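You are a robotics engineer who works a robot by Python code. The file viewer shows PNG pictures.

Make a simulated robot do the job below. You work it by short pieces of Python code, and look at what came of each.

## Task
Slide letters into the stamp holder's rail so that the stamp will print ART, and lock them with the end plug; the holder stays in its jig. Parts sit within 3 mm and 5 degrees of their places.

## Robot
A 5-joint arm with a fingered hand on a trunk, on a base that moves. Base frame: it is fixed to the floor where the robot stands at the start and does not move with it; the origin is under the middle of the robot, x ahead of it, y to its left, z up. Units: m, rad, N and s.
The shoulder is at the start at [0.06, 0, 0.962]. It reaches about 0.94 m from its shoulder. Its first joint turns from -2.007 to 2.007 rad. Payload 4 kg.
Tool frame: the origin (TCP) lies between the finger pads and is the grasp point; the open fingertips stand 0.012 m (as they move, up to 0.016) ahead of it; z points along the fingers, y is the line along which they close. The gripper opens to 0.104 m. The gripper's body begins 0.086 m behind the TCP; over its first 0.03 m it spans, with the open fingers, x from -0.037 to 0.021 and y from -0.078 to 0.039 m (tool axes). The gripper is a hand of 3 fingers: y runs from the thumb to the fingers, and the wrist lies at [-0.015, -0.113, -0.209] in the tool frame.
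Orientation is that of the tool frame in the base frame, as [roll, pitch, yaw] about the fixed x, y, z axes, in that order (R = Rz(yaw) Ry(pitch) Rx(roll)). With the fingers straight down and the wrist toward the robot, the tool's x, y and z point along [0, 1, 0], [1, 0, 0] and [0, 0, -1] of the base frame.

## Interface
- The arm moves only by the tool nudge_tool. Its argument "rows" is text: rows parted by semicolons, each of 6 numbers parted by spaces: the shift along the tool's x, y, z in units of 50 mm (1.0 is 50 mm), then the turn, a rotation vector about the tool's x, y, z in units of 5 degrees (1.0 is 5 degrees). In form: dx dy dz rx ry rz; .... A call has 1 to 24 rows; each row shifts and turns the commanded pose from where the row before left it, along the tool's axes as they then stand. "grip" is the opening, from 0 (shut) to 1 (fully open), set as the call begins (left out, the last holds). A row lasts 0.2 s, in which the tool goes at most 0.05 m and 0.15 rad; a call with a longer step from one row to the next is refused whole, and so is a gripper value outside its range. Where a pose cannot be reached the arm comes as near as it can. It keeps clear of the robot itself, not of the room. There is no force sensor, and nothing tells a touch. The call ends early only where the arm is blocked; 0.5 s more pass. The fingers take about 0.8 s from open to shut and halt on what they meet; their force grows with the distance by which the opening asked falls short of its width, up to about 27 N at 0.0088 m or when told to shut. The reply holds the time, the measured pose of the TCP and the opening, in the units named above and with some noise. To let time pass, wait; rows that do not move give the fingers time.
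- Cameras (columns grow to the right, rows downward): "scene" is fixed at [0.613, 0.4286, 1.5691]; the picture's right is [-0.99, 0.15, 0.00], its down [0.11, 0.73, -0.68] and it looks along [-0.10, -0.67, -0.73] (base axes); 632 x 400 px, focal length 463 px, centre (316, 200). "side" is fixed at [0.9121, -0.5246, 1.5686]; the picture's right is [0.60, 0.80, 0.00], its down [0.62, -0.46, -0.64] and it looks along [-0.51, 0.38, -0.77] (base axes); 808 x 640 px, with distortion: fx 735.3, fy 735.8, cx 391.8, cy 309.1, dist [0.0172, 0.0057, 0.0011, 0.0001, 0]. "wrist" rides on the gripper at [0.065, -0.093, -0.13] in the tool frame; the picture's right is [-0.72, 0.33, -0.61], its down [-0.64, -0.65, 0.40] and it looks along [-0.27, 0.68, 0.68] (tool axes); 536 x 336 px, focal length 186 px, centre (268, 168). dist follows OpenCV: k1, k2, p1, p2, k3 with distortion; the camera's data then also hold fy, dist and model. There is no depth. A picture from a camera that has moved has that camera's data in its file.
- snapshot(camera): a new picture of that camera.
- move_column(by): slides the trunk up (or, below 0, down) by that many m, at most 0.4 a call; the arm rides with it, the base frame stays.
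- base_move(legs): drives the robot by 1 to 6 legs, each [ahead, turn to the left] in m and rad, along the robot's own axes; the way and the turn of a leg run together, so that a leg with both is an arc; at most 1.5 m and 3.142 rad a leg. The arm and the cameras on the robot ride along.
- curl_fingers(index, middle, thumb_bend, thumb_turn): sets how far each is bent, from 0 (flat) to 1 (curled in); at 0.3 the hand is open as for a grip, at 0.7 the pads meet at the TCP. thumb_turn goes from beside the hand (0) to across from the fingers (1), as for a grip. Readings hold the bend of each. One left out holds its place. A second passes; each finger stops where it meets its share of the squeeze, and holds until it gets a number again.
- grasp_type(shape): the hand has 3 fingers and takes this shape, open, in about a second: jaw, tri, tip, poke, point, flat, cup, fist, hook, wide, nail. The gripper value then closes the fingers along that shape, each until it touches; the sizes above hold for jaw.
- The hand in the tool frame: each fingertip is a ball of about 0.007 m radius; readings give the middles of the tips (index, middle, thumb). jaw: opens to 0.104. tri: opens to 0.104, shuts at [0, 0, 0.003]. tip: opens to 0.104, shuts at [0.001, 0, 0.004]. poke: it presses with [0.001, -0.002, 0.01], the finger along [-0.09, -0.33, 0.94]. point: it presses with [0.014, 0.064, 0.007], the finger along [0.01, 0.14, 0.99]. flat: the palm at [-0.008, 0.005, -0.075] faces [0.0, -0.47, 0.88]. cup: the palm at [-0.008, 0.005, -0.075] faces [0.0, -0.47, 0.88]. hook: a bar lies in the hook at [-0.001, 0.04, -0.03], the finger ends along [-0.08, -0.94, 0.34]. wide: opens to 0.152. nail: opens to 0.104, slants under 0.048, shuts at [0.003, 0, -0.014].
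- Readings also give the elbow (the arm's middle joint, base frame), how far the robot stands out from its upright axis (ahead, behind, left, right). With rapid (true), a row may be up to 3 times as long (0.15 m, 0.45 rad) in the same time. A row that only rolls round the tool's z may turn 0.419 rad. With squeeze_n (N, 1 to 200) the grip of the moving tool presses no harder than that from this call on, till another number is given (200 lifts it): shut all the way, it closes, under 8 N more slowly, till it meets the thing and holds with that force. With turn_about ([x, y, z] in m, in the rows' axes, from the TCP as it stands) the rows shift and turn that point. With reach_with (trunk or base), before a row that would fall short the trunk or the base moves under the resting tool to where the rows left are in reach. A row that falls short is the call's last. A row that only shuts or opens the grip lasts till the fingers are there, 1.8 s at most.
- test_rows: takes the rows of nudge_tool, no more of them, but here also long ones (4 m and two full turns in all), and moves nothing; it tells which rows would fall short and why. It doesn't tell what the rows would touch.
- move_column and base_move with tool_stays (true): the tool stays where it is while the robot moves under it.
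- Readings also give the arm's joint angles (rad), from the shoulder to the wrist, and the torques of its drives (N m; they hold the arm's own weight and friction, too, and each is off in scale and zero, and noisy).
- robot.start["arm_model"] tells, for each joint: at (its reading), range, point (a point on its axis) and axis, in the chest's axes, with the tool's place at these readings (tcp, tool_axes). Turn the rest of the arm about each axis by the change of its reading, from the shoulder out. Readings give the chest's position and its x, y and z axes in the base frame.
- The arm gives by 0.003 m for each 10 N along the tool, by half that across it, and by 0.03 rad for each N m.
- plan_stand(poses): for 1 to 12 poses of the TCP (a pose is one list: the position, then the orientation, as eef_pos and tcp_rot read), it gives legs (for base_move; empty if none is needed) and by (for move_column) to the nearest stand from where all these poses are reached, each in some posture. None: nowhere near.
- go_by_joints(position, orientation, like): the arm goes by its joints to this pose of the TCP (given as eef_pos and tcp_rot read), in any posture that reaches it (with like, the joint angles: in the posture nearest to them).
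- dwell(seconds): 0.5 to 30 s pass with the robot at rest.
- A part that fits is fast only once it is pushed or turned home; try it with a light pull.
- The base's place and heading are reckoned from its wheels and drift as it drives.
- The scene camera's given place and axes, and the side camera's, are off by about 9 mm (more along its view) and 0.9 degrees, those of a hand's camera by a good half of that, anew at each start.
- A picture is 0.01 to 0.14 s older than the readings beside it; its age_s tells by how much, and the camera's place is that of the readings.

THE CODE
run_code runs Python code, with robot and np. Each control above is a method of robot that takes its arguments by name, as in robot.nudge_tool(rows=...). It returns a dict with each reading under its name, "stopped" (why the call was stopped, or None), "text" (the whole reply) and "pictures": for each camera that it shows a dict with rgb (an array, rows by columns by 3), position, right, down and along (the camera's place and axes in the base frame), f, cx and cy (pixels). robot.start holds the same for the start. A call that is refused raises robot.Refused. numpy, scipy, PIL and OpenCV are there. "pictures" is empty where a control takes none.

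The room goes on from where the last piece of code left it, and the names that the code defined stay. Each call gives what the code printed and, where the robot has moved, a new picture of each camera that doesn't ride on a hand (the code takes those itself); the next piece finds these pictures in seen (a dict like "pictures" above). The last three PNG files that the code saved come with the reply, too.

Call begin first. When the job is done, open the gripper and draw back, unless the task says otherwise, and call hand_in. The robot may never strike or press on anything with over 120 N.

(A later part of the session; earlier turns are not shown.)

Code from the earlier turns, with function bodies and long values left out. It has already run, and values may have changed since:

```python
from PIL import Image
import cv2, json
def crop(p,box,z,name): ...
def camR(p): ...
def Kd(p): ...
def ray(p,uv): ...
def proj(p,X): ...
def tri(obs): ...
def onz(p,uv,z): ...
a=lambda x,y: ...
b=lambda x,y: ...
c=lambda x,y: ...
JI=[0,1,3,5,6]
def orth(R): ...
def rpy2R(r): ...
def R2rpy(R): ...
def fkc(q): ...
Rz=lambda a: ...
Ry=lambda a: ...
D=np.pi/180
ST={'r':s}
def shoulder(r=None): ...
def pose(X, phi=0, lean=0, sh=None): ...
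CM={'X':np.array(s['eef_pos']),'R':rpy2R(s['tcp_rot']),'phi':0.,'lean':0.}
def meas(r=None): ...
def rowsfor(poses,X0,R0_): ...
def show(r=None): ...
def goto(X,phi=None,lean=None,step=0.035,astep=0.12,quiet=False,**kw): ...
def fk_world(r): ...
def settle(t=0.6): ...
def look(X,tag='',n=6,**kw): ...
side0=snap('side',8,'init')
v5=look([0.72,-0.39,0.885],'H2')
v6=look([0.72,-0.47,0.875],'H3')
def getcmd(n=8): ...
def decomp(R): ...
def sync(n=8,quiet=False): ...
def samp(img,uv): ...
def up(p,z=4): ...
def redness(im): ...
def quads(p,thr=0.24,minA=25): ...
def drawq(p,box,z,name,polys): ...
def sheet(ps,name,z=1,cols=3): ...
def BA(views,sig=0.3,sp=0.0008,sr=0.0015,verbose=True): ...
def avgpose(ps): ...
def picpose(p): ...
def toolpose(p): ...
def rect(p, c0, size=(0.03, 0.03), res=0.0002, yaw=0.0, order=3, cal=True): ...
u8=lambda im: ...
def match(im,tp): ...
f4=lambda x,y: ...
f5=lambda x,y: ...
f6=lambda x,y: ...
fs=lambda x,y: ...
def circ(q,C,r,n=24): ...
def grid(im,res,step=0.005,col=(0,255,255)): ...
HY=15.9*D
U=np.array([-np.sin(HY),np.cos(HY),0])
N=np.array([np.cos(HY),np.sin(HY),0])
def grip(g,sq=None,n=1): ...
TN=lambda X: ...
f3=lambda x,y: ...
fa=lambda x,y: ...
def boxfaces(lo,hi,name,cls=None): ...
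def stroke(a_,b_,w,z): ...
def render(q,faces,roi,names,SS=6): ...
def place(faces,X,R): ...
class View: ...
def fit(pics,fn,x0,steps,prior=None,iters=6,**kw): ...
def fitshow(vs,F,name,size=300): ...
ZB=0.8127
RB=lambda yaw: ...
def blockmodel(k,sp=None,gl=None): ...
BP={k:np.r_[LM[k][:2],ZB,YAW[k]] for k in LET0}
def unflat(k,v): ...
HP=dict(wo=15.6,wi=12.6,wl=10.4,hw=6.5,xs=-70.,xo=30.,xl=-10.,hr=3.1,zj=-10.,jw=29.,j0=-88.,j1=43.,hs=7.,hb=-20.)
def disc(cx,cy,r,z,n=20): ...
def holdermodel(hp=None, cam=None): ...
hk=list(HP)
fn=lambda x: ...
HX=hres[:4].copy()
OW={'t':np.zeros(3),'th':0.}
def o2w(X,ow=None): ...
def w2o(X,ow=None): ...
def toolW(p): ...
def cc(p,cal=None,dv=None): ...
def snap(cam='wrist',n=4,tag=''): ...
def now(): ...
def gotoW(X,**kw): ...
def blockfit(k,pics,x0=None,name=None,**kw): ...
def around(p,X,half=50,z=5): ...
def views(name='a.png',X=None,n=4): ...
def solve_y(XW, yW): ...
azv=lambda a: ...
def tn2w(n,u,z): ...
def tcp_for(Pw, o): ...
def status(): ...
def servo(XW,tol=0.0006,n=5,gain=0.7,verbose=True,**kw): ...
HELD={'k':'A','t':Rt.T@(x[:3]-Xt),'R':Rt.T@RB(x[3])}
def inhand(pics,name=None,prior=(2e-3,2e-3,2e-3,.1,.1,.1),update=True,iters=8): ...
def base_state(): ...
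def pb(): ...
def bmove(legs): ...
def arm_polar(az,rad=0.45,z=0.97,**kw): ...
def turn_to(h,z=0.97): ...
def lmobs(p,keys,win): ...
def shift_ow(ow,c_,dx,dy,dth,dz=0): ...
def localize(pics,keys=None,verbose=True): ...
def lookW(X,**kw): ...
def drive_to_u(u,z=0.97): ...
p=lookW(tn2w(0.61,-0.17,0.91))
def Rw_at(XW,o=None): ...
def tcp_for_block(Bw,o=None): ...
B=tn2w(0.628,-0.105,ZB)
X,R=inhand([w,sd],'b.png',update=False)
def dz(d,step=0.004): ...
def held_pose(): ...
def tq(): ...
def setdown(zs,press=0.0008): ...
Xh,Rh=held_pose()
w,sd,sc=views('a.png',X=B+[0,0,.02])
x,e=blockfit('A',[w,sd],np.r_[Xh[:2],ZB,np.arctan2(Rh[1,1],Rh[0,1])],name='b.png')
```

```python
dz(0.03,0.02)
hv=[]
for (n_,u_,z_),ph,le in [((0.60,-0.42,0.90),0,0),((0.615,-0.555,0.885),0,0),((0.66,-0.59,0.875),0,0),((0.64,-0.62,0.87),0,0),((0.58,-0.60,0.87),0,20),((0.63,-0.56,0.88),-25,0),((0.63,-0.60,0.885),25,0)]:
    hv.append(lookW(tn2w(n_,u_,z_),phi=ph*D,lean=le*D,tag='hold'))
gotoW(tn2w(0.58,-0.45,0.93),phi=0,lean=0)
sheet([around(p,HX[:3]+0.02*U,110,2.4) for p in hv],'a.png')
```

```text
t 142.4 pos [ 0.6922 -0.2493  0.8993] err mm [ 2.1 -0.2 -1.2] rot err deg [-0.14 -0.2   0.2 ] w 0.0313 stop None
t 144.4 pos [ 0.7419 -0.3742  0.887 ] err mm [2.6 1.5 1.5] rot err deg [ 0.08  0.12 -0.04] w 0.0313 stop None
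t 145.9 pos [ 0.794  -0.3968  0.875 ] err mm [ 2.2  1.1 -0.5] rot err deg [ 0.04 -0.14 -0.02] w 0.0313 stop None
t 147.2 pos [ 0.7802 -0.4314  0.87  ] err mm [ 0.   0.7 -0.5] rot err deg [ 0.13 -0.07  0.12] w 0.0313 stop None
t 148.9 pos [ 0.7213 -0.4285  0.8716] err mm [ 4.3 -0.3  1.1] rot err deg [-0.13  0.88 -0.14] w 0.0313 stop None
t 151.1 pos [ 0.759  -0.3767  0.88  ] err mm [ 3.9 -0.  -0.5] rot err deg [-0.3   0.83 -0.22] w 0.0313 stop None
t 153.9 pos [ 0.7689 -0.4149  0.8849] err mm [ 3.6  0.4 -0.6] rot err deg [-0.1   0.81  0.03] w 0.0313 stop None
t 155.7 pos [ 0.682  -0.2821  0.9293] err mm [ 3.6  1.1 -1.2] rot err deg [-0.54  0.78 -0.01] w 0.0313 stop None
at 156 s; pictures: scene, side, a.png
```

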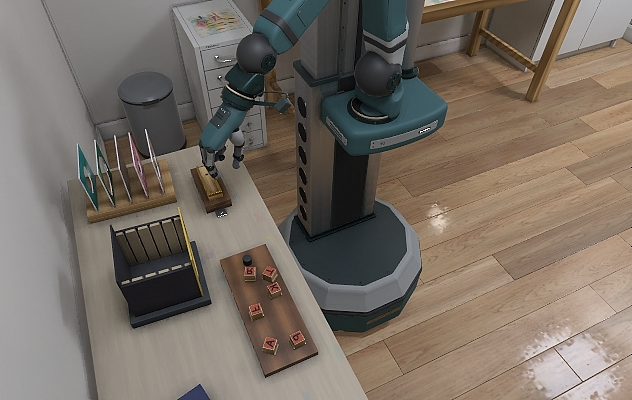

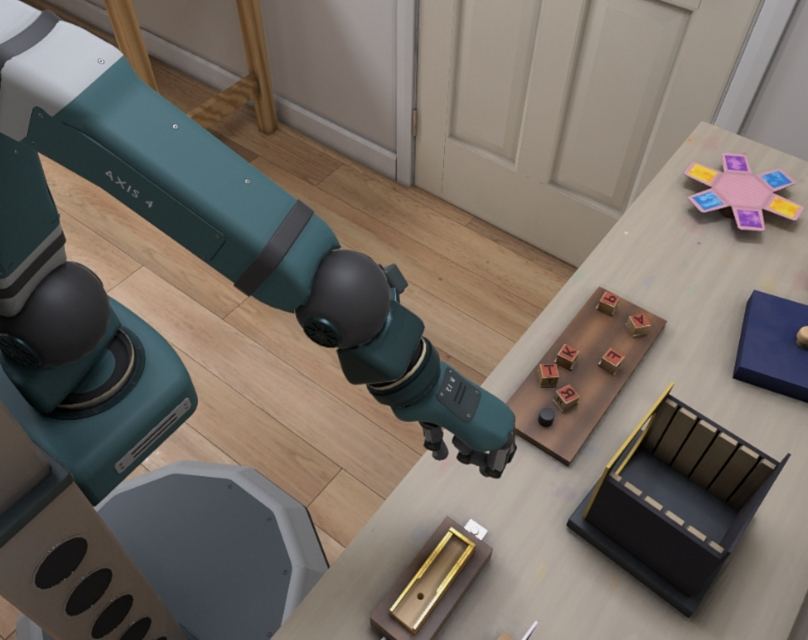

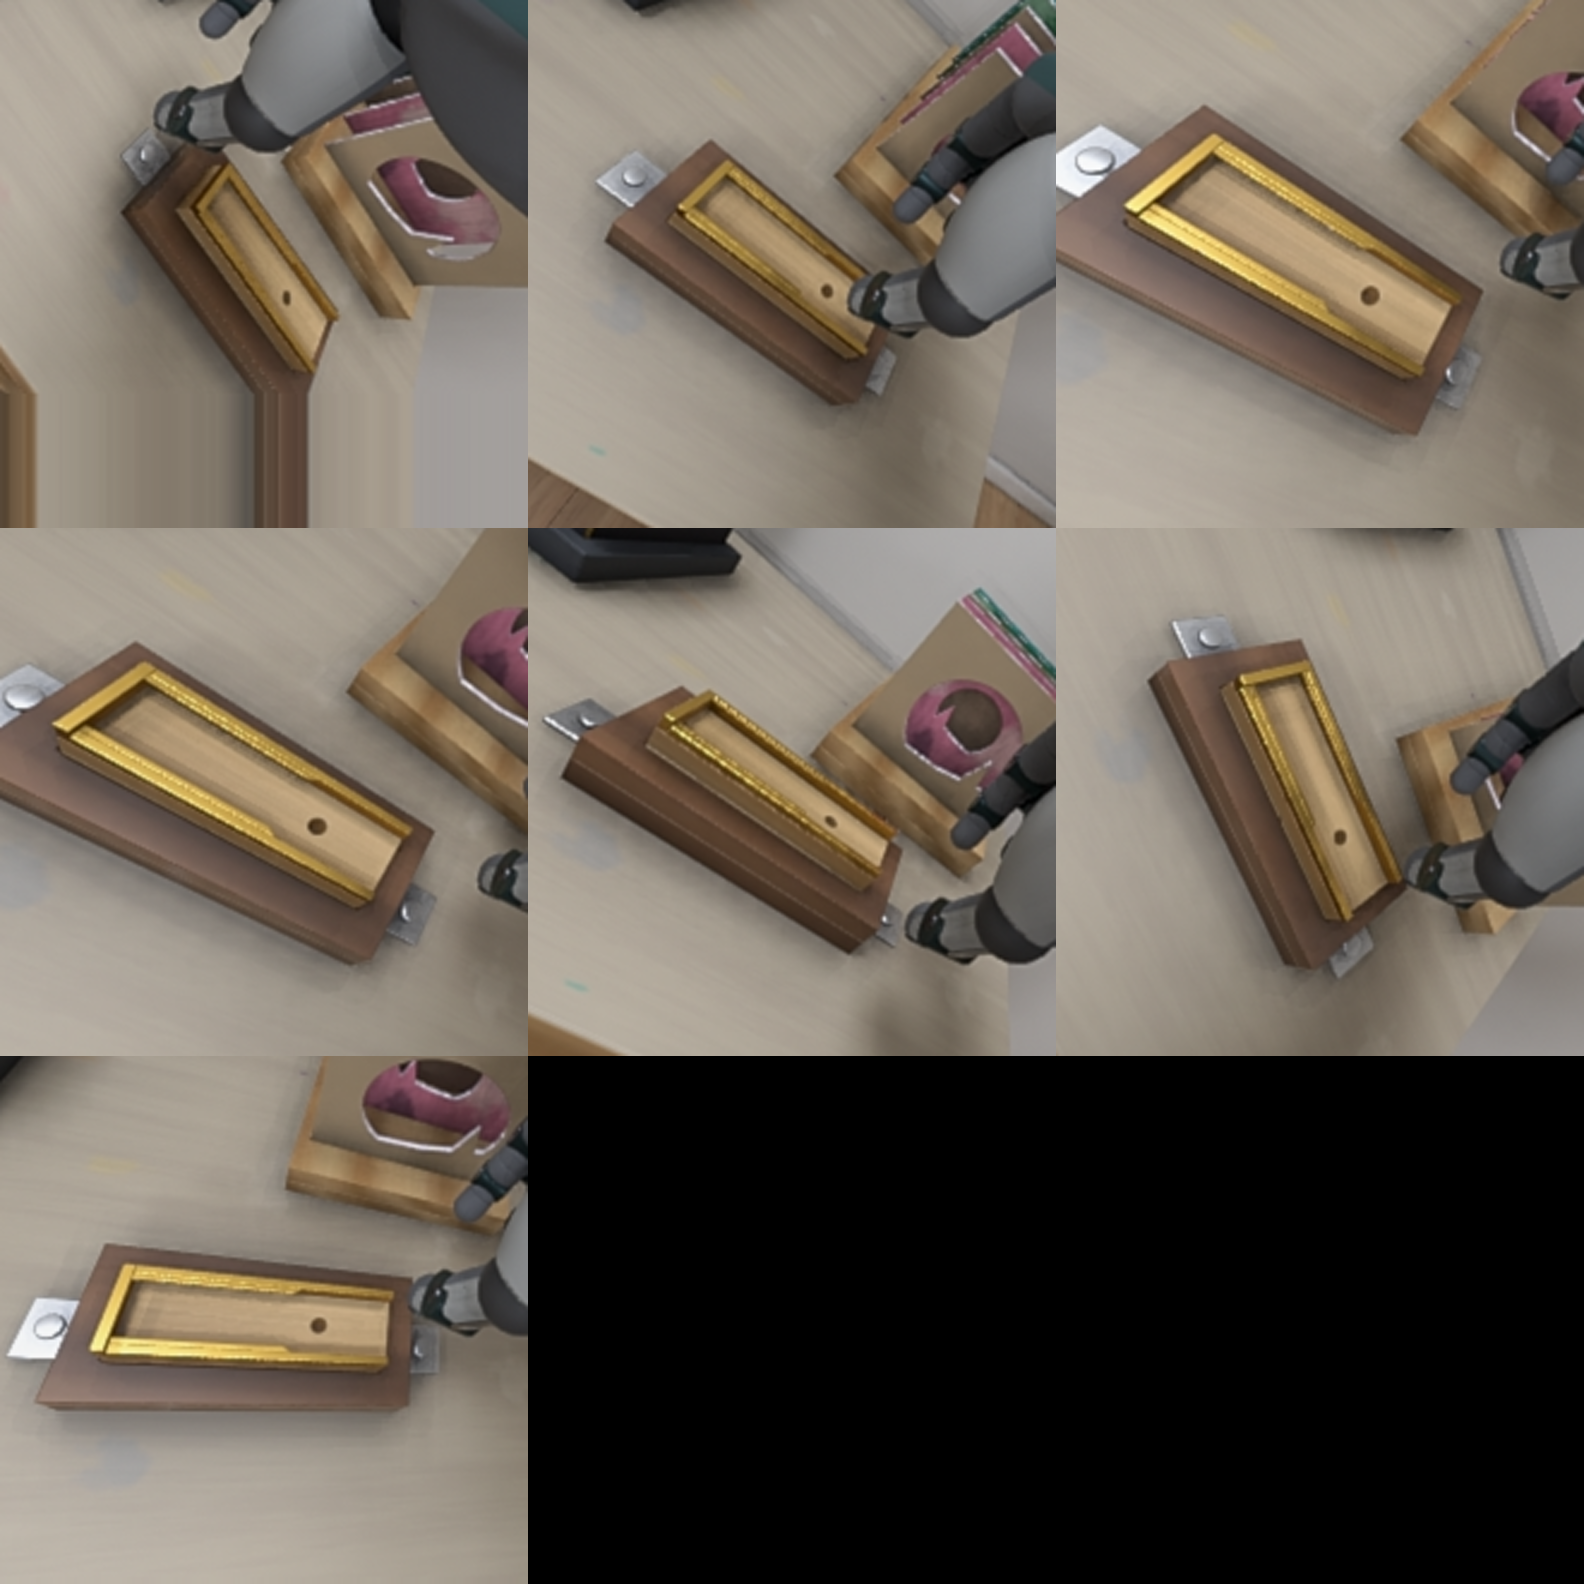

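```python
sync()
_nudge=robot.nudge_tool
KNOWN=('time_s','eef_pos','tcp_rot','gripper_width','shape','bend','fingertips','joint','elbow','trunk travel','robot x','stands out','chest')
_goto=goto
def goto(X,**kw):
    r=_goto(X,**kw); ex=[l for l in r['text'].split('\n') if not l.startswith(KNOWN)]
    if ex or r['stopped']: print('!!',ex,r['stopped']); sync(6)
    return r
def holderfit(pics,x0=None,name=None,prior=(1,1,5e-4,1),iters=10,extra=None):
    M=holdermodel(); fn=lambda x:place(M,x[:3],RB(x[3]))
    x,sd,vs,e=fit(pics,fn,HX if x0 is None else x0,np.r_[[2.5e-4]*3,.25*D],prior=prior,bgmax=0.95,iters=iters,occ=2,extra=extra)
    if name: fitshow(vs,fn(x),name,400)
    return x,e
hs=hv[1:]
x,e=holderfit(hs,iters=14); print(x[:3]-HX[:3],(x[3]-HX[3])/D,e); H2=x
for rep in range(2):
    for p in hs:
        p.pop('dv',None); x,e=holderfit([p],H2,prior=(1,1,4e-4,.1*D)); print(np.round((x[:3]-H2[:3])*1e3,2),round((x[3]-H2[3])/D,2),round(e,1)); p['dv']=np.r_[H2[:3]-x[:3],0,0,0]
    fn=lambda x:place(holdermodel(dict(zip(hk,x[4:]))),x[:3],RB(x[3]))
    x,sd,vs,e=fit(hs,fn,np.r_[H2,[HP[i] for i in hk]],np.r_[[2e-4]*3,.2*D,[0.25]*len(hk)],prior=np.r_[1,1,1,1,[2]*len(hk)],bgmax=0.95,iters=6,occ=2)
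    print(x[:3]-HX[:3],x[3]/D,dict(zip(hk,np.round(x[4:],2).tolist())),e); H2=x[:4]; HP.update(dict(zip(hk,x[4:])))
fitshow(vs,fn(x),'b.png',400)
c0=H2[:3]+0.02*U+[0,0,HP['hw']*1e-3]
sheet([grid(rect(p,c0,(0.13,0.044),0.0001,H2[3]),0.0001) for p in (hv[2],hv[3],hv[6])],'a.png',cols=1)
g=lambda i,x,y:(cc(hv[i]),np.floor(proj(cc(hv[i]),HX[:3]+0.02*U)[0])-110+np.array([x,y])/2.4-.5)
```

```text
sync: dX mm [4.58 0.44 0.08] dR [-0.15  0.85 -0.08] res 0.0015
[ 0.0007  0.0001 -0.0007] 0.04524677344933553 7.925639795534736
[-0.09  0.28  0.48] 0.02 7.0
[-0.01  0.2   0.38] -0.17 8.3
[ 0.09  0.04 -0.77] -0.07 8.2
[0.89 0.74 0.1 ] 0.1 6.0
[0.05 0.12 0.1 ] 0.18 7.5
[-0.02 -0.3   0.11] 0.03 8.0
[ 0.0009 -0.     -0.0006] 16.020917752403797 {'wo': 14.99, 'wi': 11.61, 'wl': 9.17, 'hw': 7.23, 'xs': -69.63, 'xo': 29.87, 'xl': -10.38, 'hr': 3.09, 'zj': -11.15, 'jw': 29.64, 'j0': -88.51, 'j1': 44.33, 'hs': 9.53, 'hb': -24.08} 7.2305666049564845
[ 0.47  0.32 -0.08] 0.08 6.8
[-0.06  0.27  0.24] -0.14 7.6
[ 0.05 -0.04 -0.67] 0.03 7.6
[1.07 0.66 0.07] 0.09 5.9
[ 0.41  0.2  -0.14] 0.1 7.4
[-0.18 -0.37  0.45] 0.03 7.1
[ 0.001  -0.0003 -0.0006] 16.020386634346035 {'wo': 15.0, 'wi': 11.57, 'wl': 9.06, 'hw': 7.13, 'xs': -69.75, 'xo': 29.57, 'xl': -10.8, 'hr': 3.08, 'zj': -11.49, 'jw': 29.74, 'j0': -88.94, 'j1': 44.15, 'hs': 9.86, 'hb': -23.94} 7.172986029497821
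at 156 s; pictures: scene, side, b.png, a.png
```

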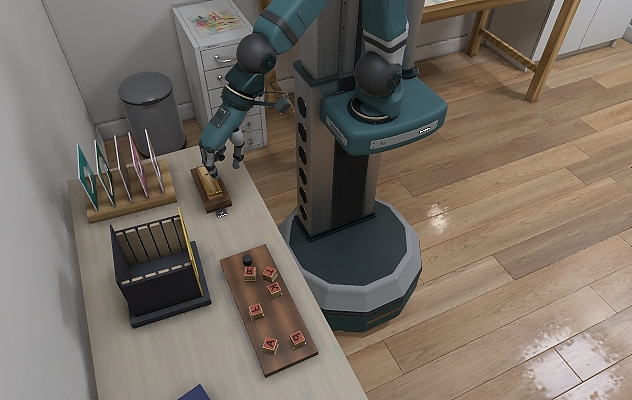

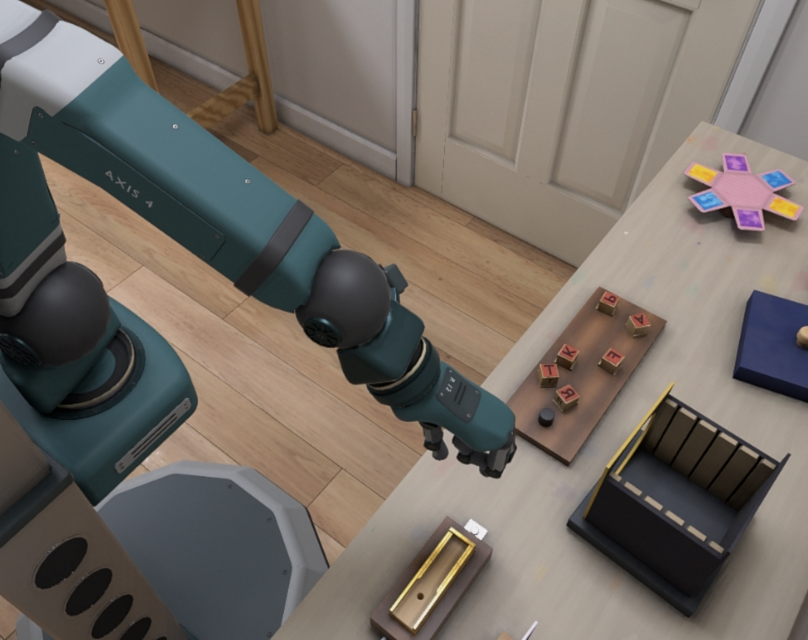

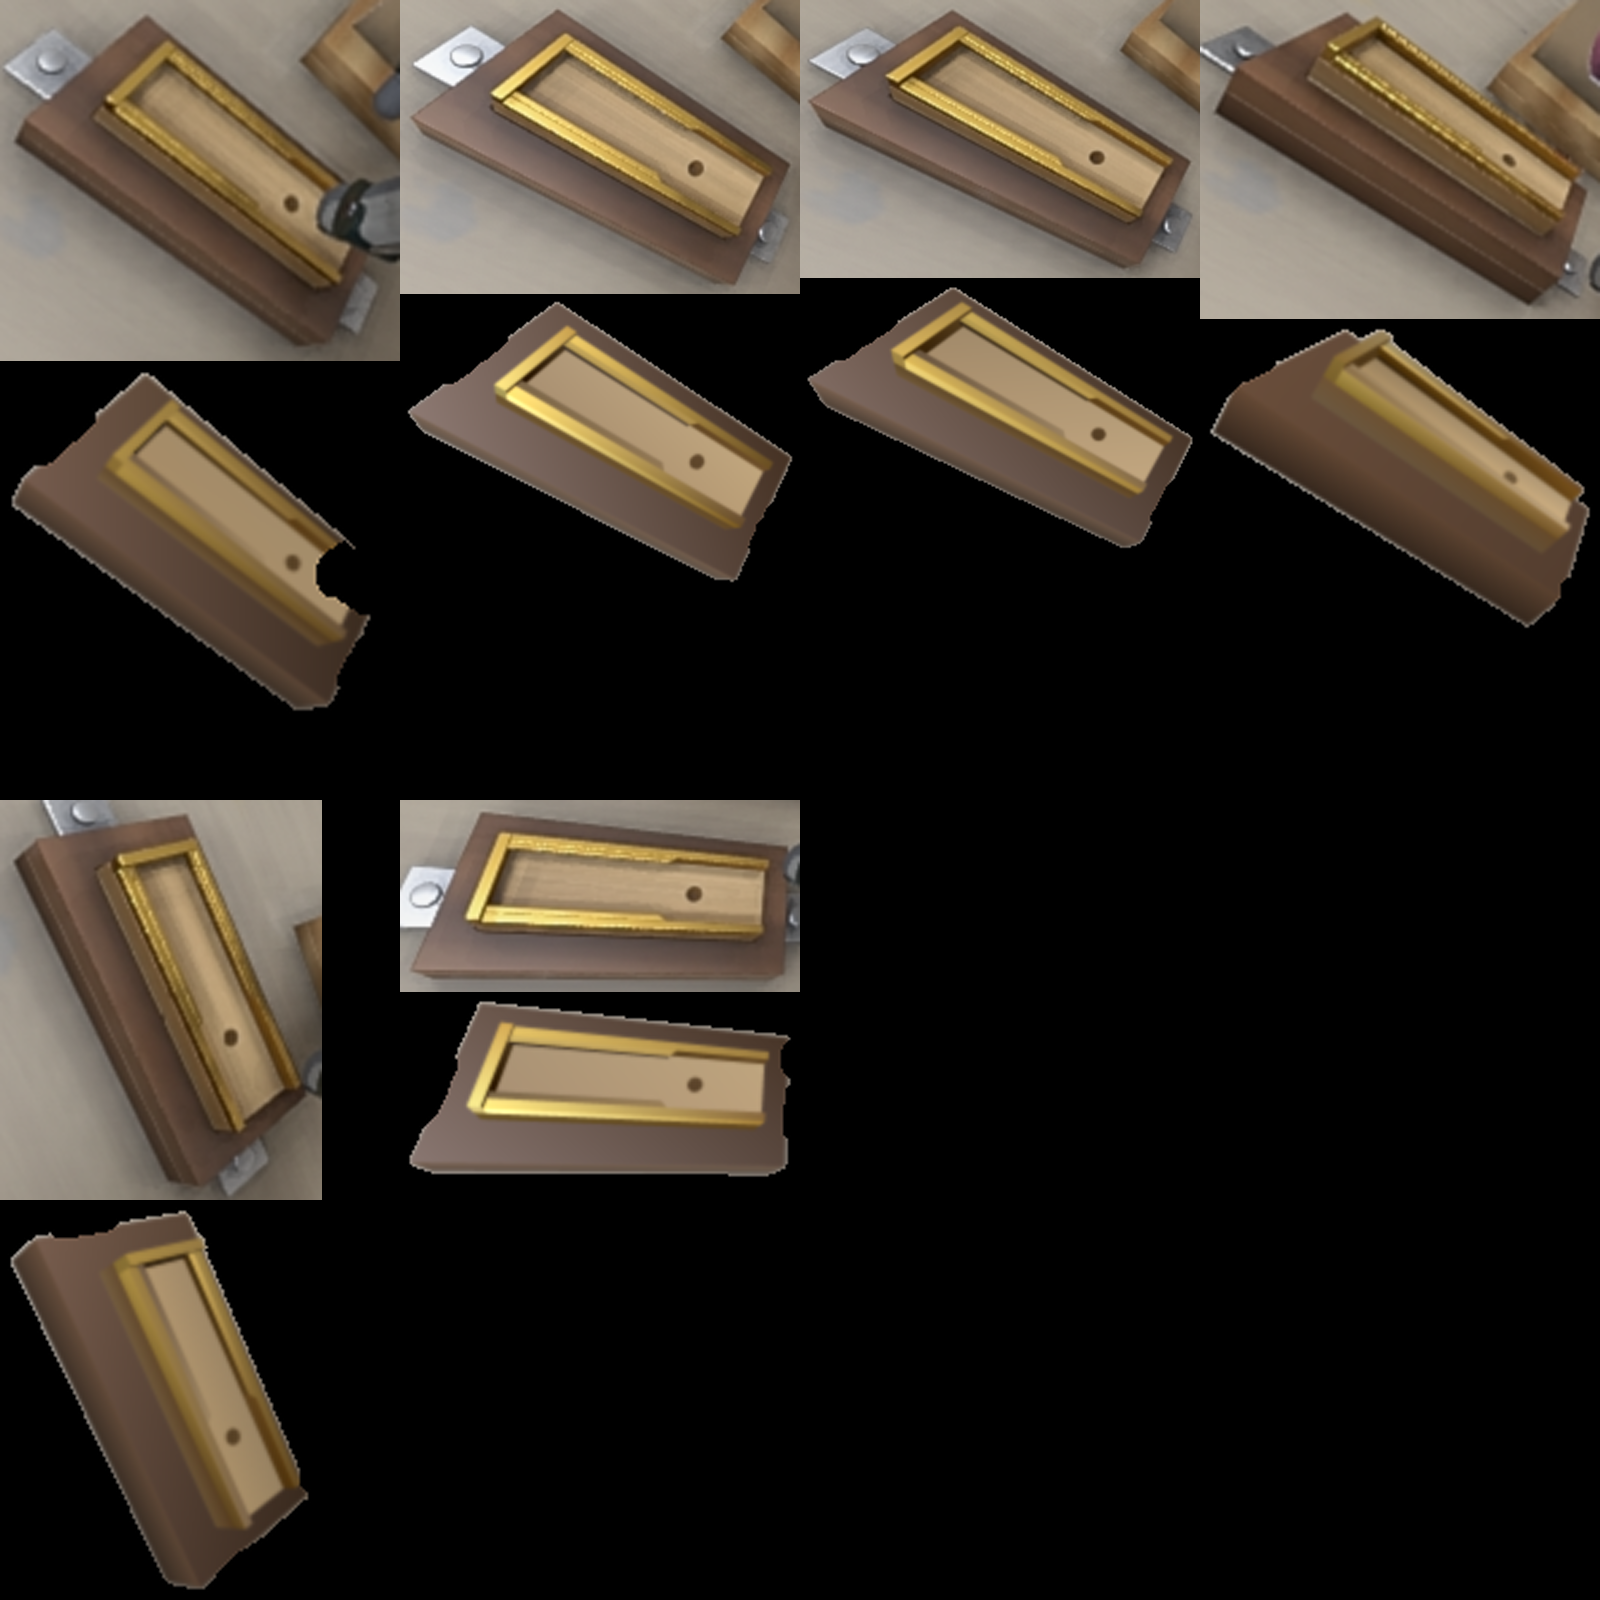

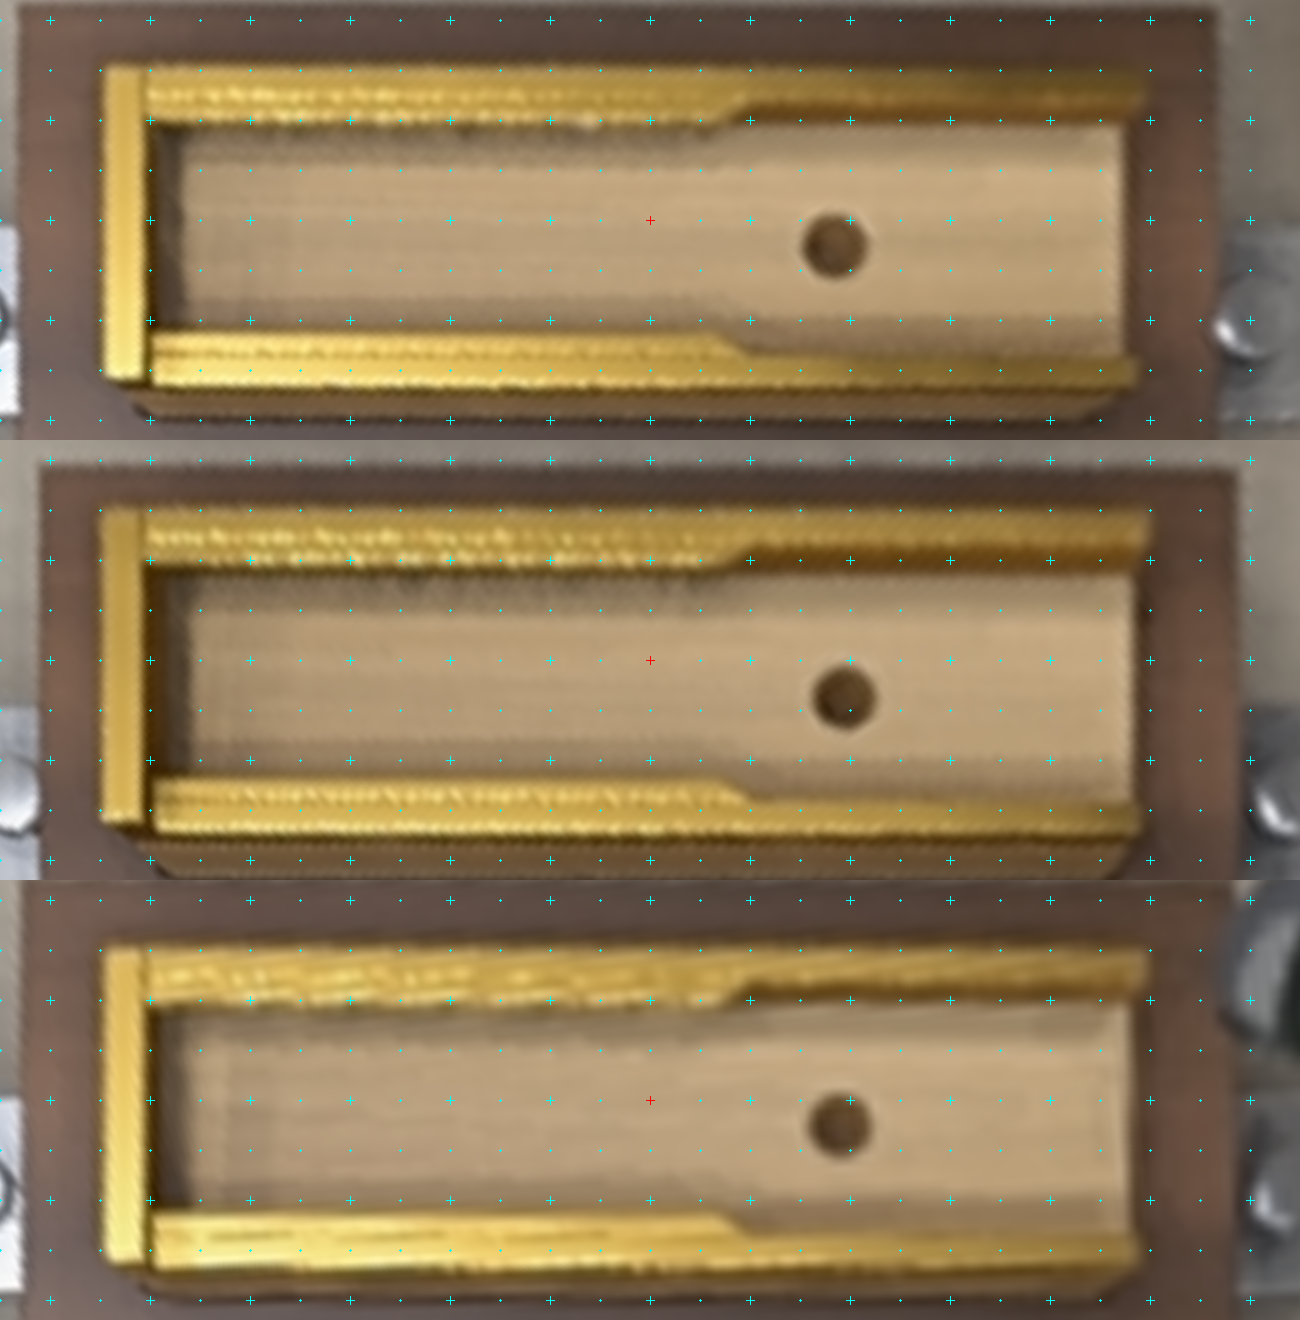

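```python
def hole_at(p,H0,win=0.016):
    c_=np.array(H0[:3],float)
    for i in range(3):
        im=rect(p,c_,(win,win),0.0001,HY).sum(2); n=im.shape[0]; yy,xx=np.mgrid[:n,:n]-(n-1)/2; rr=np.hypot(xx,yy)
        bg=np.median(im[(rr>45)&(rr<60)]); lo=np.percentile(im[rr<55],8)
        m=np.clip((bg-im)/(bg-lo)*2.5-0.75,0,1)*(rr<(70 if i==0 else 46))
        c_=c_+1e-4*((m*xx).sum()/m.sum()*(-U)-(m*yy).sum()/m.sum()*N)
    return c_,np.sqrt(m.sum()/np.pi)*0.1
allv=hv[1:]+[v5,v6,side0]
for p in hv: p.pop('dv',None)
obs=[]
for p in allv:
    c_,r_=hole_at(p,np.r_[HX[:2],0.8345]); q=cc(p); print(p['id'],np.round(TN(c_-HX[:3])*1e3,2),round(r_,2),'cam',np.round(np.r_[TN(q['position']-c_),q['position'][2]-c_[2]],3)); obs.append((q,proj(q,c_)[0])); p['hole']=c_
print(tri(obs[:6]),tri(obs[6:]))
import PIL.ImageDraw as ID
ims=[];prof=[]
for p in allv:
    im=rect(p,p['hole']-0.005*U,(0.012,0.05),0.0001,HY); im2=rect(p,p['hole']+0.035*U,(0.03,0.05),0.0001,HY)
    im=rect(p,p['hole']-0.012*U,(0.012,0.05),0.0001,HY)
    pr=im.mean(1);pr2=im2.mean(1); prof.append((pr,pr2))
    ims.append(grid(np.hstack([np.repeat(pr2[:,None],50,1),np.repeat(pr[:,None],50,1)]),0.0001))
sheet([cv2.resize(i,None,fx=1.7,fy=2,interpolation=cv2.INTER_NEAREST) for i in ims],'a.png',cols=9)
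```

```text
57 [-0.1   0.01] 3.11 cam [-0.1    0.059  0.189]
58 [0.18 0.12] 3.27 cam [-0.052  0.031  0.176]
59 [-0.57 -0.25] 3.17 cam [-0.07   0.008  0.171]
60 [-0.63  0.19] 3.01 cam [-0.166  0.024  0.132]
61 [-0.34 -0.07] 3.1 cam [-0.104  0.042  0.167]
62 [-0.16 -0.46] 3.21 cam [-0.054  0.019  0.204]
7 [-0.73 -0.03] 3.17 cam [-0.046  0.101  0.187]
8 [-0.72  0.09] 3.24 cam [-0.057  0.044  0.179]
0 [-0.4  0.1] 3.24 cam [ 0.132 -0.205  0.741]
(array([ 0.7398, -0.3667,  0.8339]), [0.0001, 0.0003, 0.0004, 0.0003, 0.0001, 0.0003]) (array([ 0.7391, -0.3667,  0.8344]), [0.0002, 0.0001, 0.0002])
at 156 s; pictures: a.png
```

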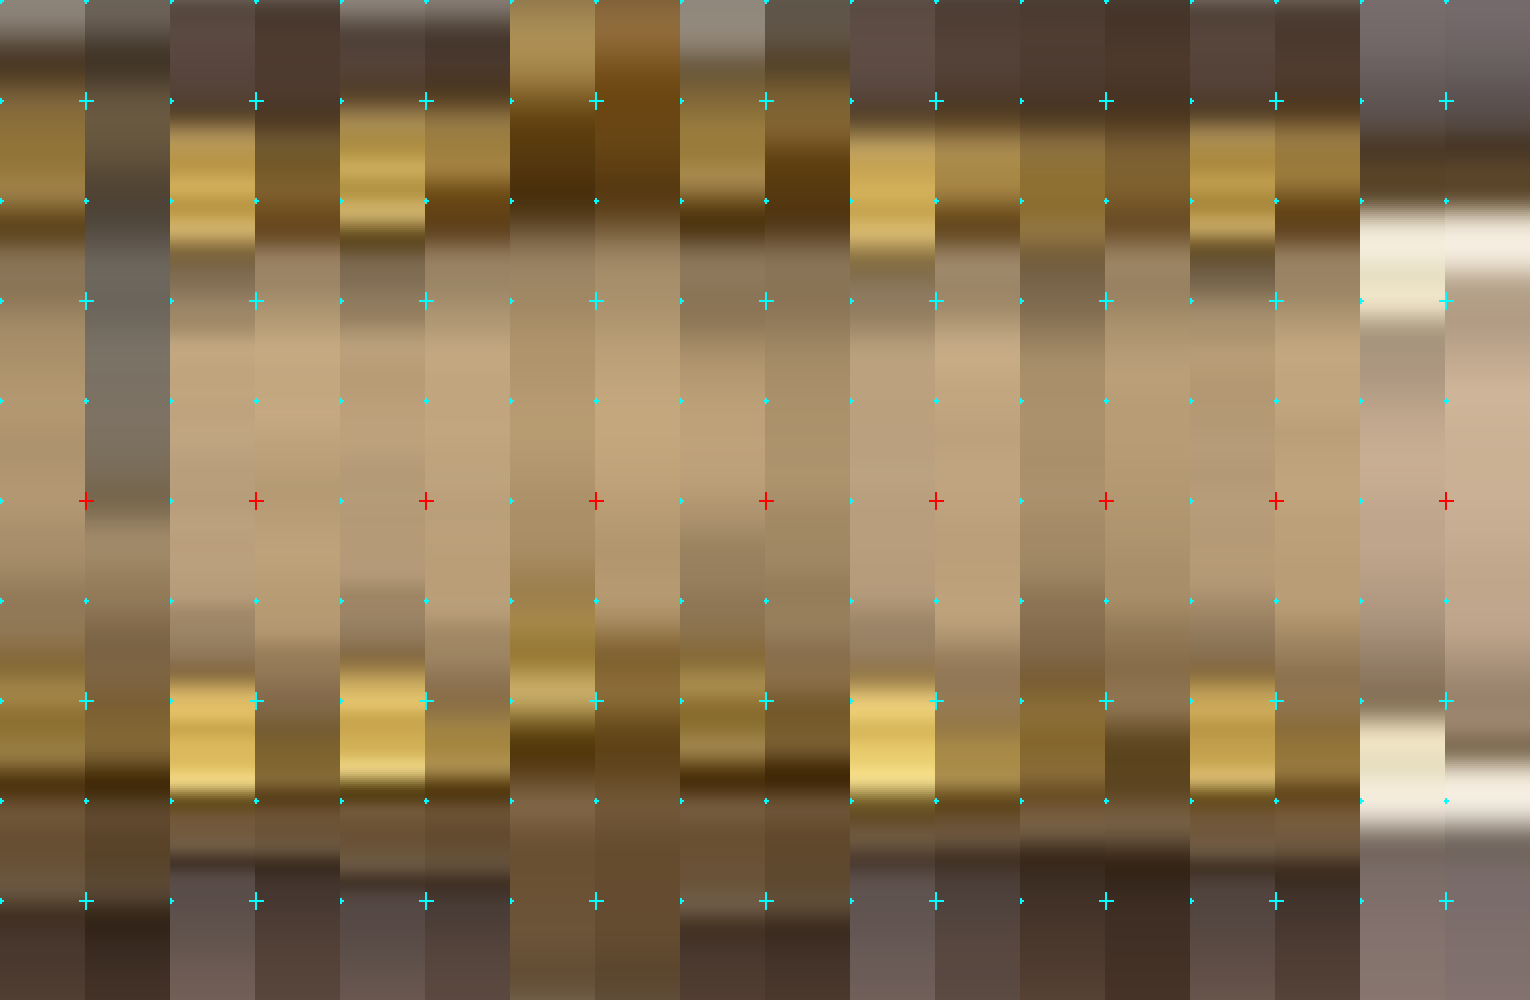

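```python
HP.update(wo=16,wi=12.7,wl=10.5,hw=6.4,xs=-70,xo=30,xl=-10.5,hr=3.15,hs=8.5,zj=-11)
def holdermodel(hp=None):
    h=hp or HP; wo,wi,wl,hw,xs,xo,xl,hr,zj,jw,j0,j1,hs,hb=[h[i] for i in HP]
    quad=lambda x0,x1,y0,y1,z:np.array([(x0,y0,z),(x1,y0,z),(x1,y1,z),(x0,y1,z)],float)
    F=boxfaces((j0,-jw,zj+hb),(j1,jw,zj),'j')+[(quad(xs-7,xo+3,-wo-3,0,zj),'js1'),(quad(xs-7,xo+3,0,wo+3,zj),'js2')]+boxfaces((xs-4,-wo,zj),(xo,wo,0),'b')
    F+=[(quad(xs,xo,5.5,wi,0),'sh0'),(quad(xs,xo,-wi,-4.5,0),'sh1'),(quad(xs,xl,8,wi,0),'sh2'),(quad(xl,xo,8.5,wi,0),'sh3'),(quad(xs,xl,-wi,-6.5,0),'sh4'),(quad(xl,xo,-wi,-7.5,0),'sh5'),(quad(xs,xs+4,-wi,wi,0),'sh6'),(disc(0,0,hr,0),'hole')]
    Wl=boxfaces((xs,-wo,0),(xo,-wi,hw),'n')+boxfaces((xs,wi,0),(xo,wo,hw),'w')
    St=boxfaces((xs-4,-wo,0),(xs,wo,hs),'s')
    inner=[f for f in Wl if f[1] in('n+y','w-y')]+[f for f in St if f[1]=='s+x']
    lips=[(np.array([(xs,wl,hw-2.5),(xl-2,wl,hw-2.5),(xl-2,wl,hw),(xs,wl,hw)]),'lw'),(np.array([(xl-2,-wl,hw-2.5),(xs,-wl,hw-2.5),(xs,-wl,hw),(xl-2,-wl,hw)]),'ln'),
          (np.array([(xs,wl,hw),(xl-2,wl,hw),(xl+.5,wi,hw),(xs,wi,hw)]),'lwz'),(np.array([(xs,-wi,hw),(xl+.5,-wi,hw),(xl-2,-wl,hw),(xs,-wl,hw)]),'lnz')]
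    F+=inner+lips+[f for f in Wl if f[1] not in('n+y','w-y','n-x','w-x')]+[(quad(xs,xl,wi,wo,hw),'wz2'),(quad(xs,xl,-wo,-wi,hw),'nz2')]+[f for f in St if f[1]!='s+x']
    return [(v*1e-3,c_) for v,c_ in F]
HX=np.r_[0.7393,-0.3667,0.8340,15.95*D]
for p in allv:
    c_,_=hole_at(p,HX); p['hole']=c_
    if p['cam']=='wrist': p['dv']=p.get('dv',np.zeros(6))+np.r_[HX[:3]-c_,0,0,0]
free=['zj','jw','j0','j1','hs','hb','xs','xo']
fn=lambda x:place(holdermodel({**HP,**dict(zip(free,x[1:]))}),HX[:3],RB(x[0]))
x,sd,vs,e=fit(allv,fn,np.r_[HX[3],[HP[i] for i in free]],np.r_[.2*D,[0.25]*len(free)],prior=np.r_[1,[2]*len(free)],bgmax=0.95,iters=8,occ=2)
HP.update(dict(zip(free,x[1:]))); HX[3]=x[0]; print(x[0]/D,dict(zip(free,np.round(x[1:],2).tolist())),e)
for p in allv:
    x,e=holderfit([p],prior=(1,1,1e-4,1)); print(p['id'],np.round(TN(x-HX)*1e3,2),round((x[2]-HX[2])*1e3,2),round((x[3]-HX[3])/D,2),round(e,1))
ZT=HX[2]+(HP['zj']+HP['hb'])*1e-3; print('table z',ZT)
def hover(k,gam,h=0.015,zs=None,op=0.30):
    zs=BP[k][2] if zs is None else zs
    Pw=np.r_[BP[k][:2],zs+h]; o=solve_y(Pw,azv(gam)); grip(op)
    gotoW(tcp_for(Pw,o)+[0,0,.07],quiet=True,**o); gotoW(tcp_for(Pw,o)+[0,0,.022],quiet=True,step=.02); settle(); status()
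    w,sd,sc=views('a.png',X=Pw+[0,0,.012]); x,e=blockfit(k,[w],name='b.png'); print(k,'moved mm',np.round((x-BP[k])[:3]*1e3,1),'deg',round((x-BP[k])[3]/D,1),'e',round(e,1))
    return Pw,o,x
Pw,o,x=hover('T',BP['T'][3]-90*D)
```

```text
15.926675345370313 {'zj': -9.66, 'jw': 29.47, 'j0': -87.89, 'j1': 43.53, 'hs': 7.96, 'hb': -23.71, 'xs': -70.02, 'xo': 29.88} 5.240000403428393
57 [-0.01  0.28] 0.38 0.12 4.8
58 [-0.03  0.02] -0.0 -0.05 5.5
59 [ 0.04 -0.14] 0.0 0.03 5.4
60 [ 0.3  -0.05] -0.25 0.36 5.4
61 [0.3  0.02] -0.23 0.27 5.3
62 [0.05 0.01] 0.1 0.08 5.1
7 [0.15 0.17] 0.1 -0.21 4.2
8 [ 0.07 -0.05] -0.07 0.03 5.3
0 [-0.33 -0.  ] 0.5 -0.05 4.8
table z 0.80063688858771
TCP(W) [ 0.6202 -0.0738  0.8522] tn [ 0.5763 -0.2409] clos az rel 39.8 phi,lean -2.6 0.0 meas-cmd [ 0.8  1.9 -0.8] w 0.0313 tips [-0.0001, 0.0228, 0.0038] [0.0001, -0.0239, 0.0023] tq [  0.42 -13.8   -7.7   -0.64   0.02]
T moved mm [0.2 0.1 0.1] deg 0.3 e 3.5
at 160 s; pictures: scene, side, a.png, b.png
```

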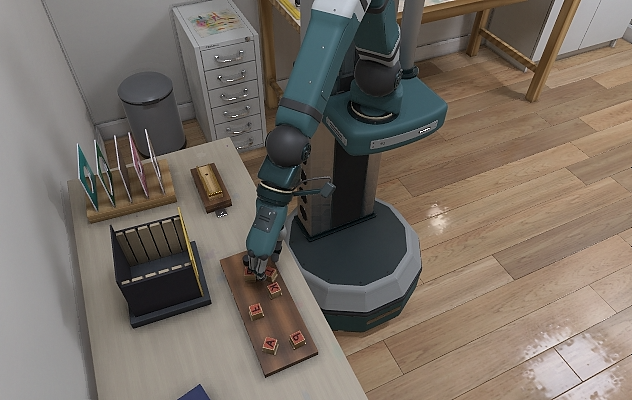

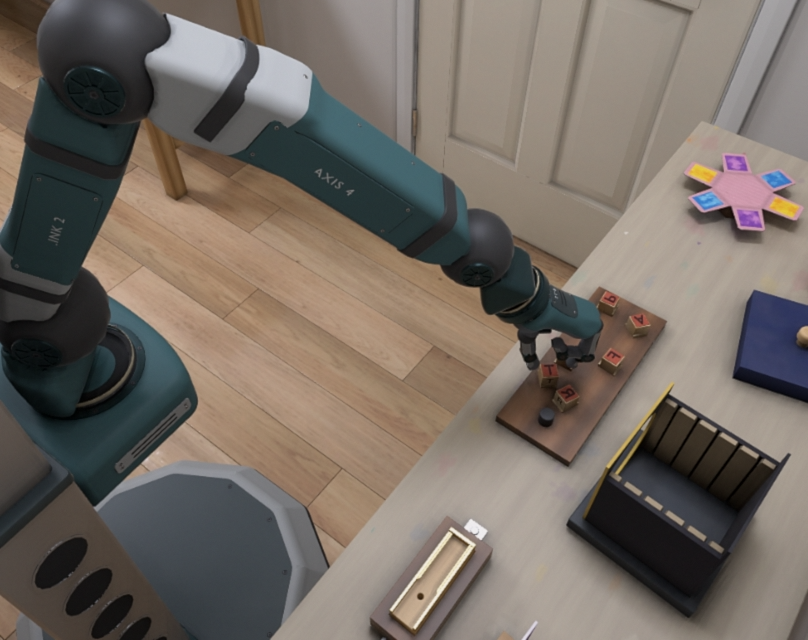

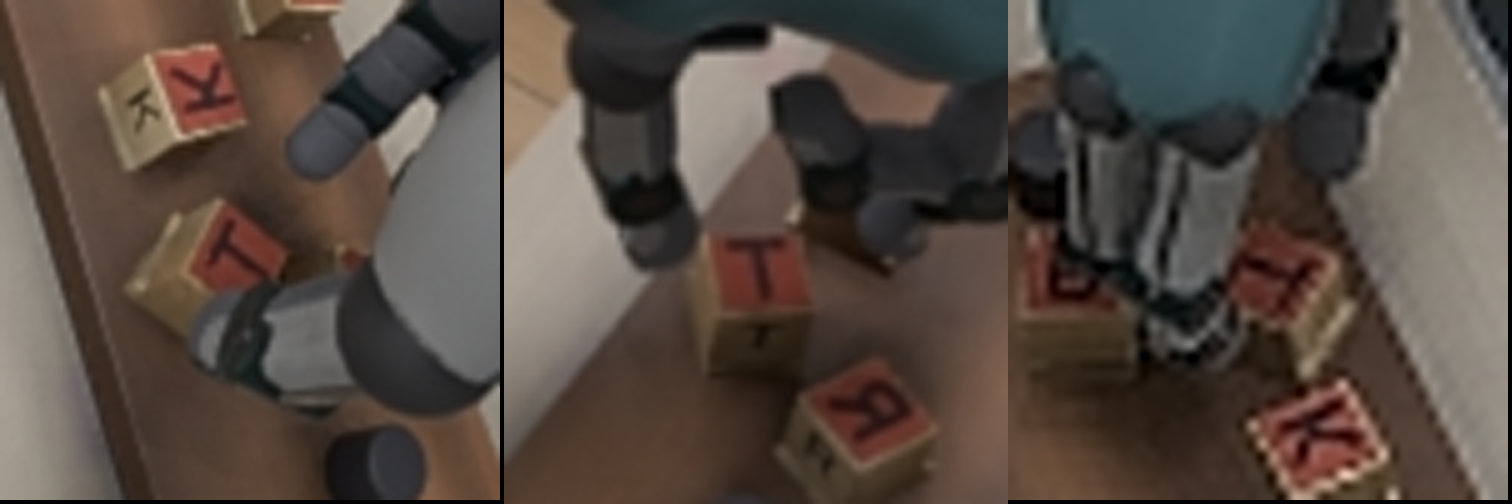

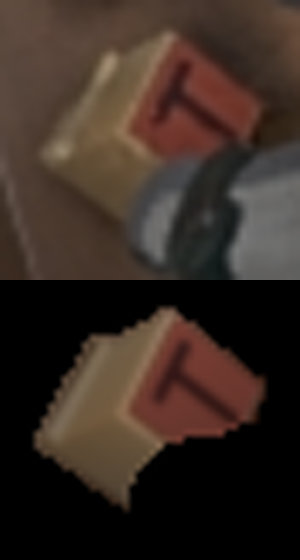

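```python
def pick(k,Pw,o,sq=6,lift=0.04):
    servo(tcp_for(Pw,o),step=0.008,tol=0.0008,n=4)
    w=snap(); x,e=blockfit(k,[w]); d=np.linalg.norm(x[:2]-Pw[:2]); print('before close: off',round(d*1e3,1),'e',round(e,1))
    if d>0.002 or e>6.5: views('a.png'); return False
    grip(0,sq=sq); settle(); status()
    w=snap();sd=snap('side'); x,e=blockfit(k,[w],x); Xt,Rt=toolW(w)
    HELD.update(k=k,t=Rt.T@(x[:3]-Xt),R=Rt.T@RB(x[3])); print('held t mm',np.round(HELD['t']*1e3,1),'up rel',round((x[3]-HY)/D,1),'e',round(e,1))
    dz(lift,0.008); w,sd,sc=views('a.png'); inhand([w,sd],'b.png',update=False); status(); return True
pick('T',Pw,o); STATIC=['P','F','K']
```

```text
servo [[-0.5, -1.6, -1.5], [1.3, 0.3, 0.4], [-0.2, -0.1, 1.1], [-0.9, -0.4, -0.3], [-0.9, -0.4, -0.3]]
before close: off 1.5 e 3.1
TCP(W) [ 0.6203 -0.0753  0.8313] tn [ 0.5759 -0.2424] clos az rel 39.8 phi,lean -2.6 0.0 meas-cmd [1.  1.8 0.6] w 0.0166 tips [0.0003, 0.0139, 0.004] [-0.0003, -0.0161, 0.0028] tq [  0.37 -13.89  -7.2   -0.64   0.03]
held t mm [-0.6 -0.1 18.5] up rel 130.8 e 3.4
inhand shift mm [-0.06 -0.31  0.7 ] rot deg [-0.2 -2.2 -0.7] sd [0.05 0.05 0.07] [0.3 0.3 0.2] e 3.7 | up rel 130.1 tilt(n,u) [-2.1  0.8]
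TCP(W) [ 0.6188 -0.0772  0.871 ] tn [ 0.5739 -0.2438] clos az rel 39.9 phi,lean -2.6 0.0 meas-cmd [-0.6 -0.1  0.3] w 0.0166 tips [0.0003, 0.0139, 0.004] [-0.0003, -0.0161, 0.0028] tq [  0.36 -13.13  -7.75  -0.65   0.03]
at 170 s; pictures: scene, side, a.png, b.png
```

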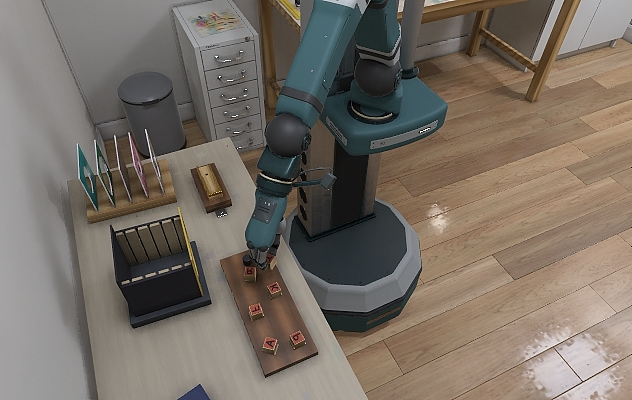

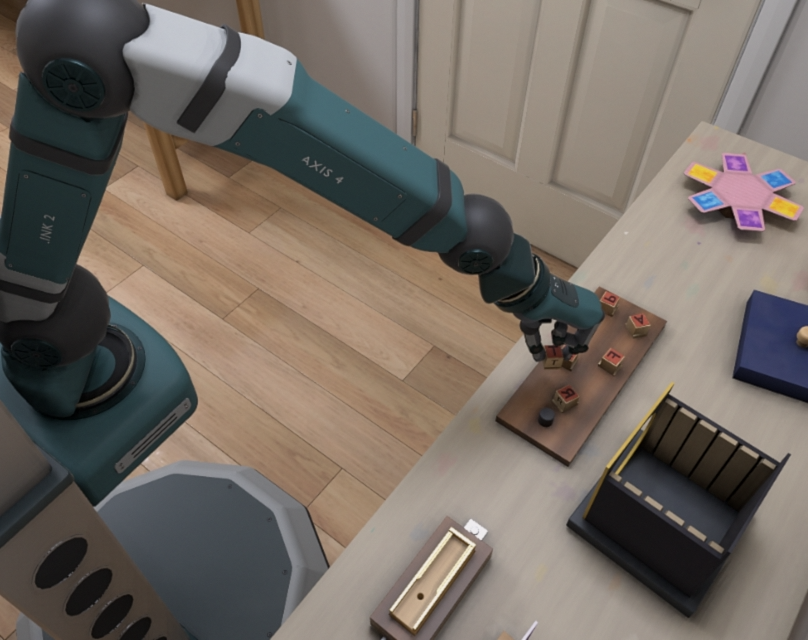

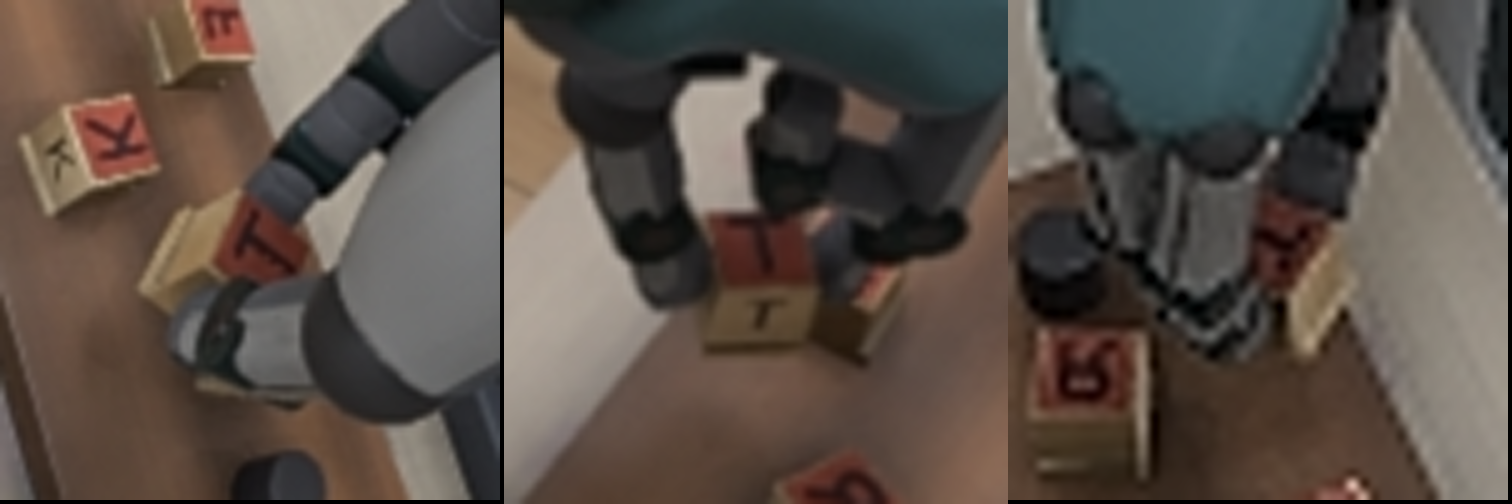

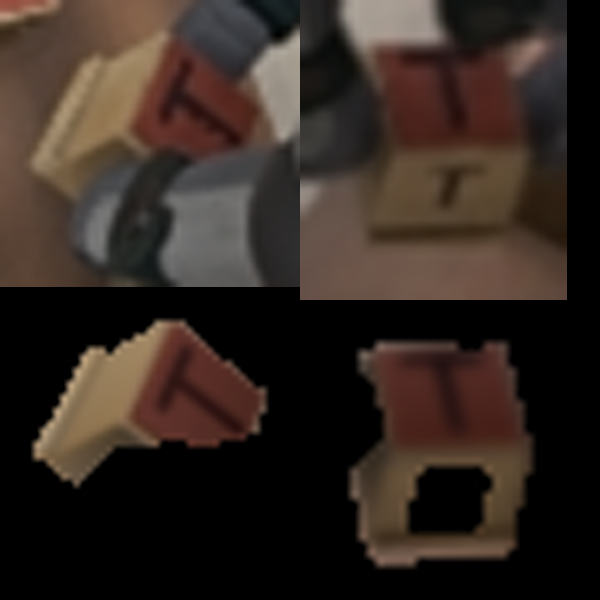

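```python
def go_stand(uc,h=None,nc=0.14,z=0.97):
    goto(np.r_[CM['X'][:2],max(z,CM['X'][2])],quiet=True)
    c_,h0,sh=base_state(); d=np.array([nc,uc])-c_; sg=np.sign(d[1]); hd=np.arctan2(sg*d[1],sg*d[0]); hd=np.clip(hd,86*D,94*D)
    if abs(hd-h0)>2.0*D: turn_to(hd,z)
    arm_polar(0,0.45,z); c_,h0,sh=base_state()
    bmove([[float((uc-c_[1])/np.sin(h0)),0]])
    if h is not None: turn_to(h,z)
    pb()
go_stand(0.12,40*D)
p=lookW(tn2w(0.60,-0.23,0.91)); Image.fromarray(p['rgb']).resize((1072,672)).save('a.png')
localize([p]); pb(); status()
```

```text
base tn [0.1272 0.101 ] heading rel 40.4 shoulder [0.1741 0.1433]
t 188.1 pos [ 0.6392 -0.0661  0.9103] err mm [-2.  -0.6 -0.2] rot err deg [-0.02 -0.03 -0.14] w 0.0155 stop None
loc [{'P': 0.98, 'F': 0.98, 'K': 0.98}] rms px 0.01 shift mm [-0.6 -2.6  0.5] dth -0.58
base tn [0.1286 0.1034] heading rel 39.9 shoulder [0.1759 0.1452]
TCP(W) [ 0.6365 -0.0602  0.9106] tn [ 0.5957 -0.2323] clos az rel -41.1 phi,lean -2.6 0.0 meas-cmd [-2.3 -0.5  0.1] w 0.0155 tips [-0.0001, 0.0153, 0.0035] [0.0, -0.015, 0.0029] tq [  0.38 -13.29  -8.14  -0.64   0.02]
at 188 s; pictures: scene, side, a.png
```

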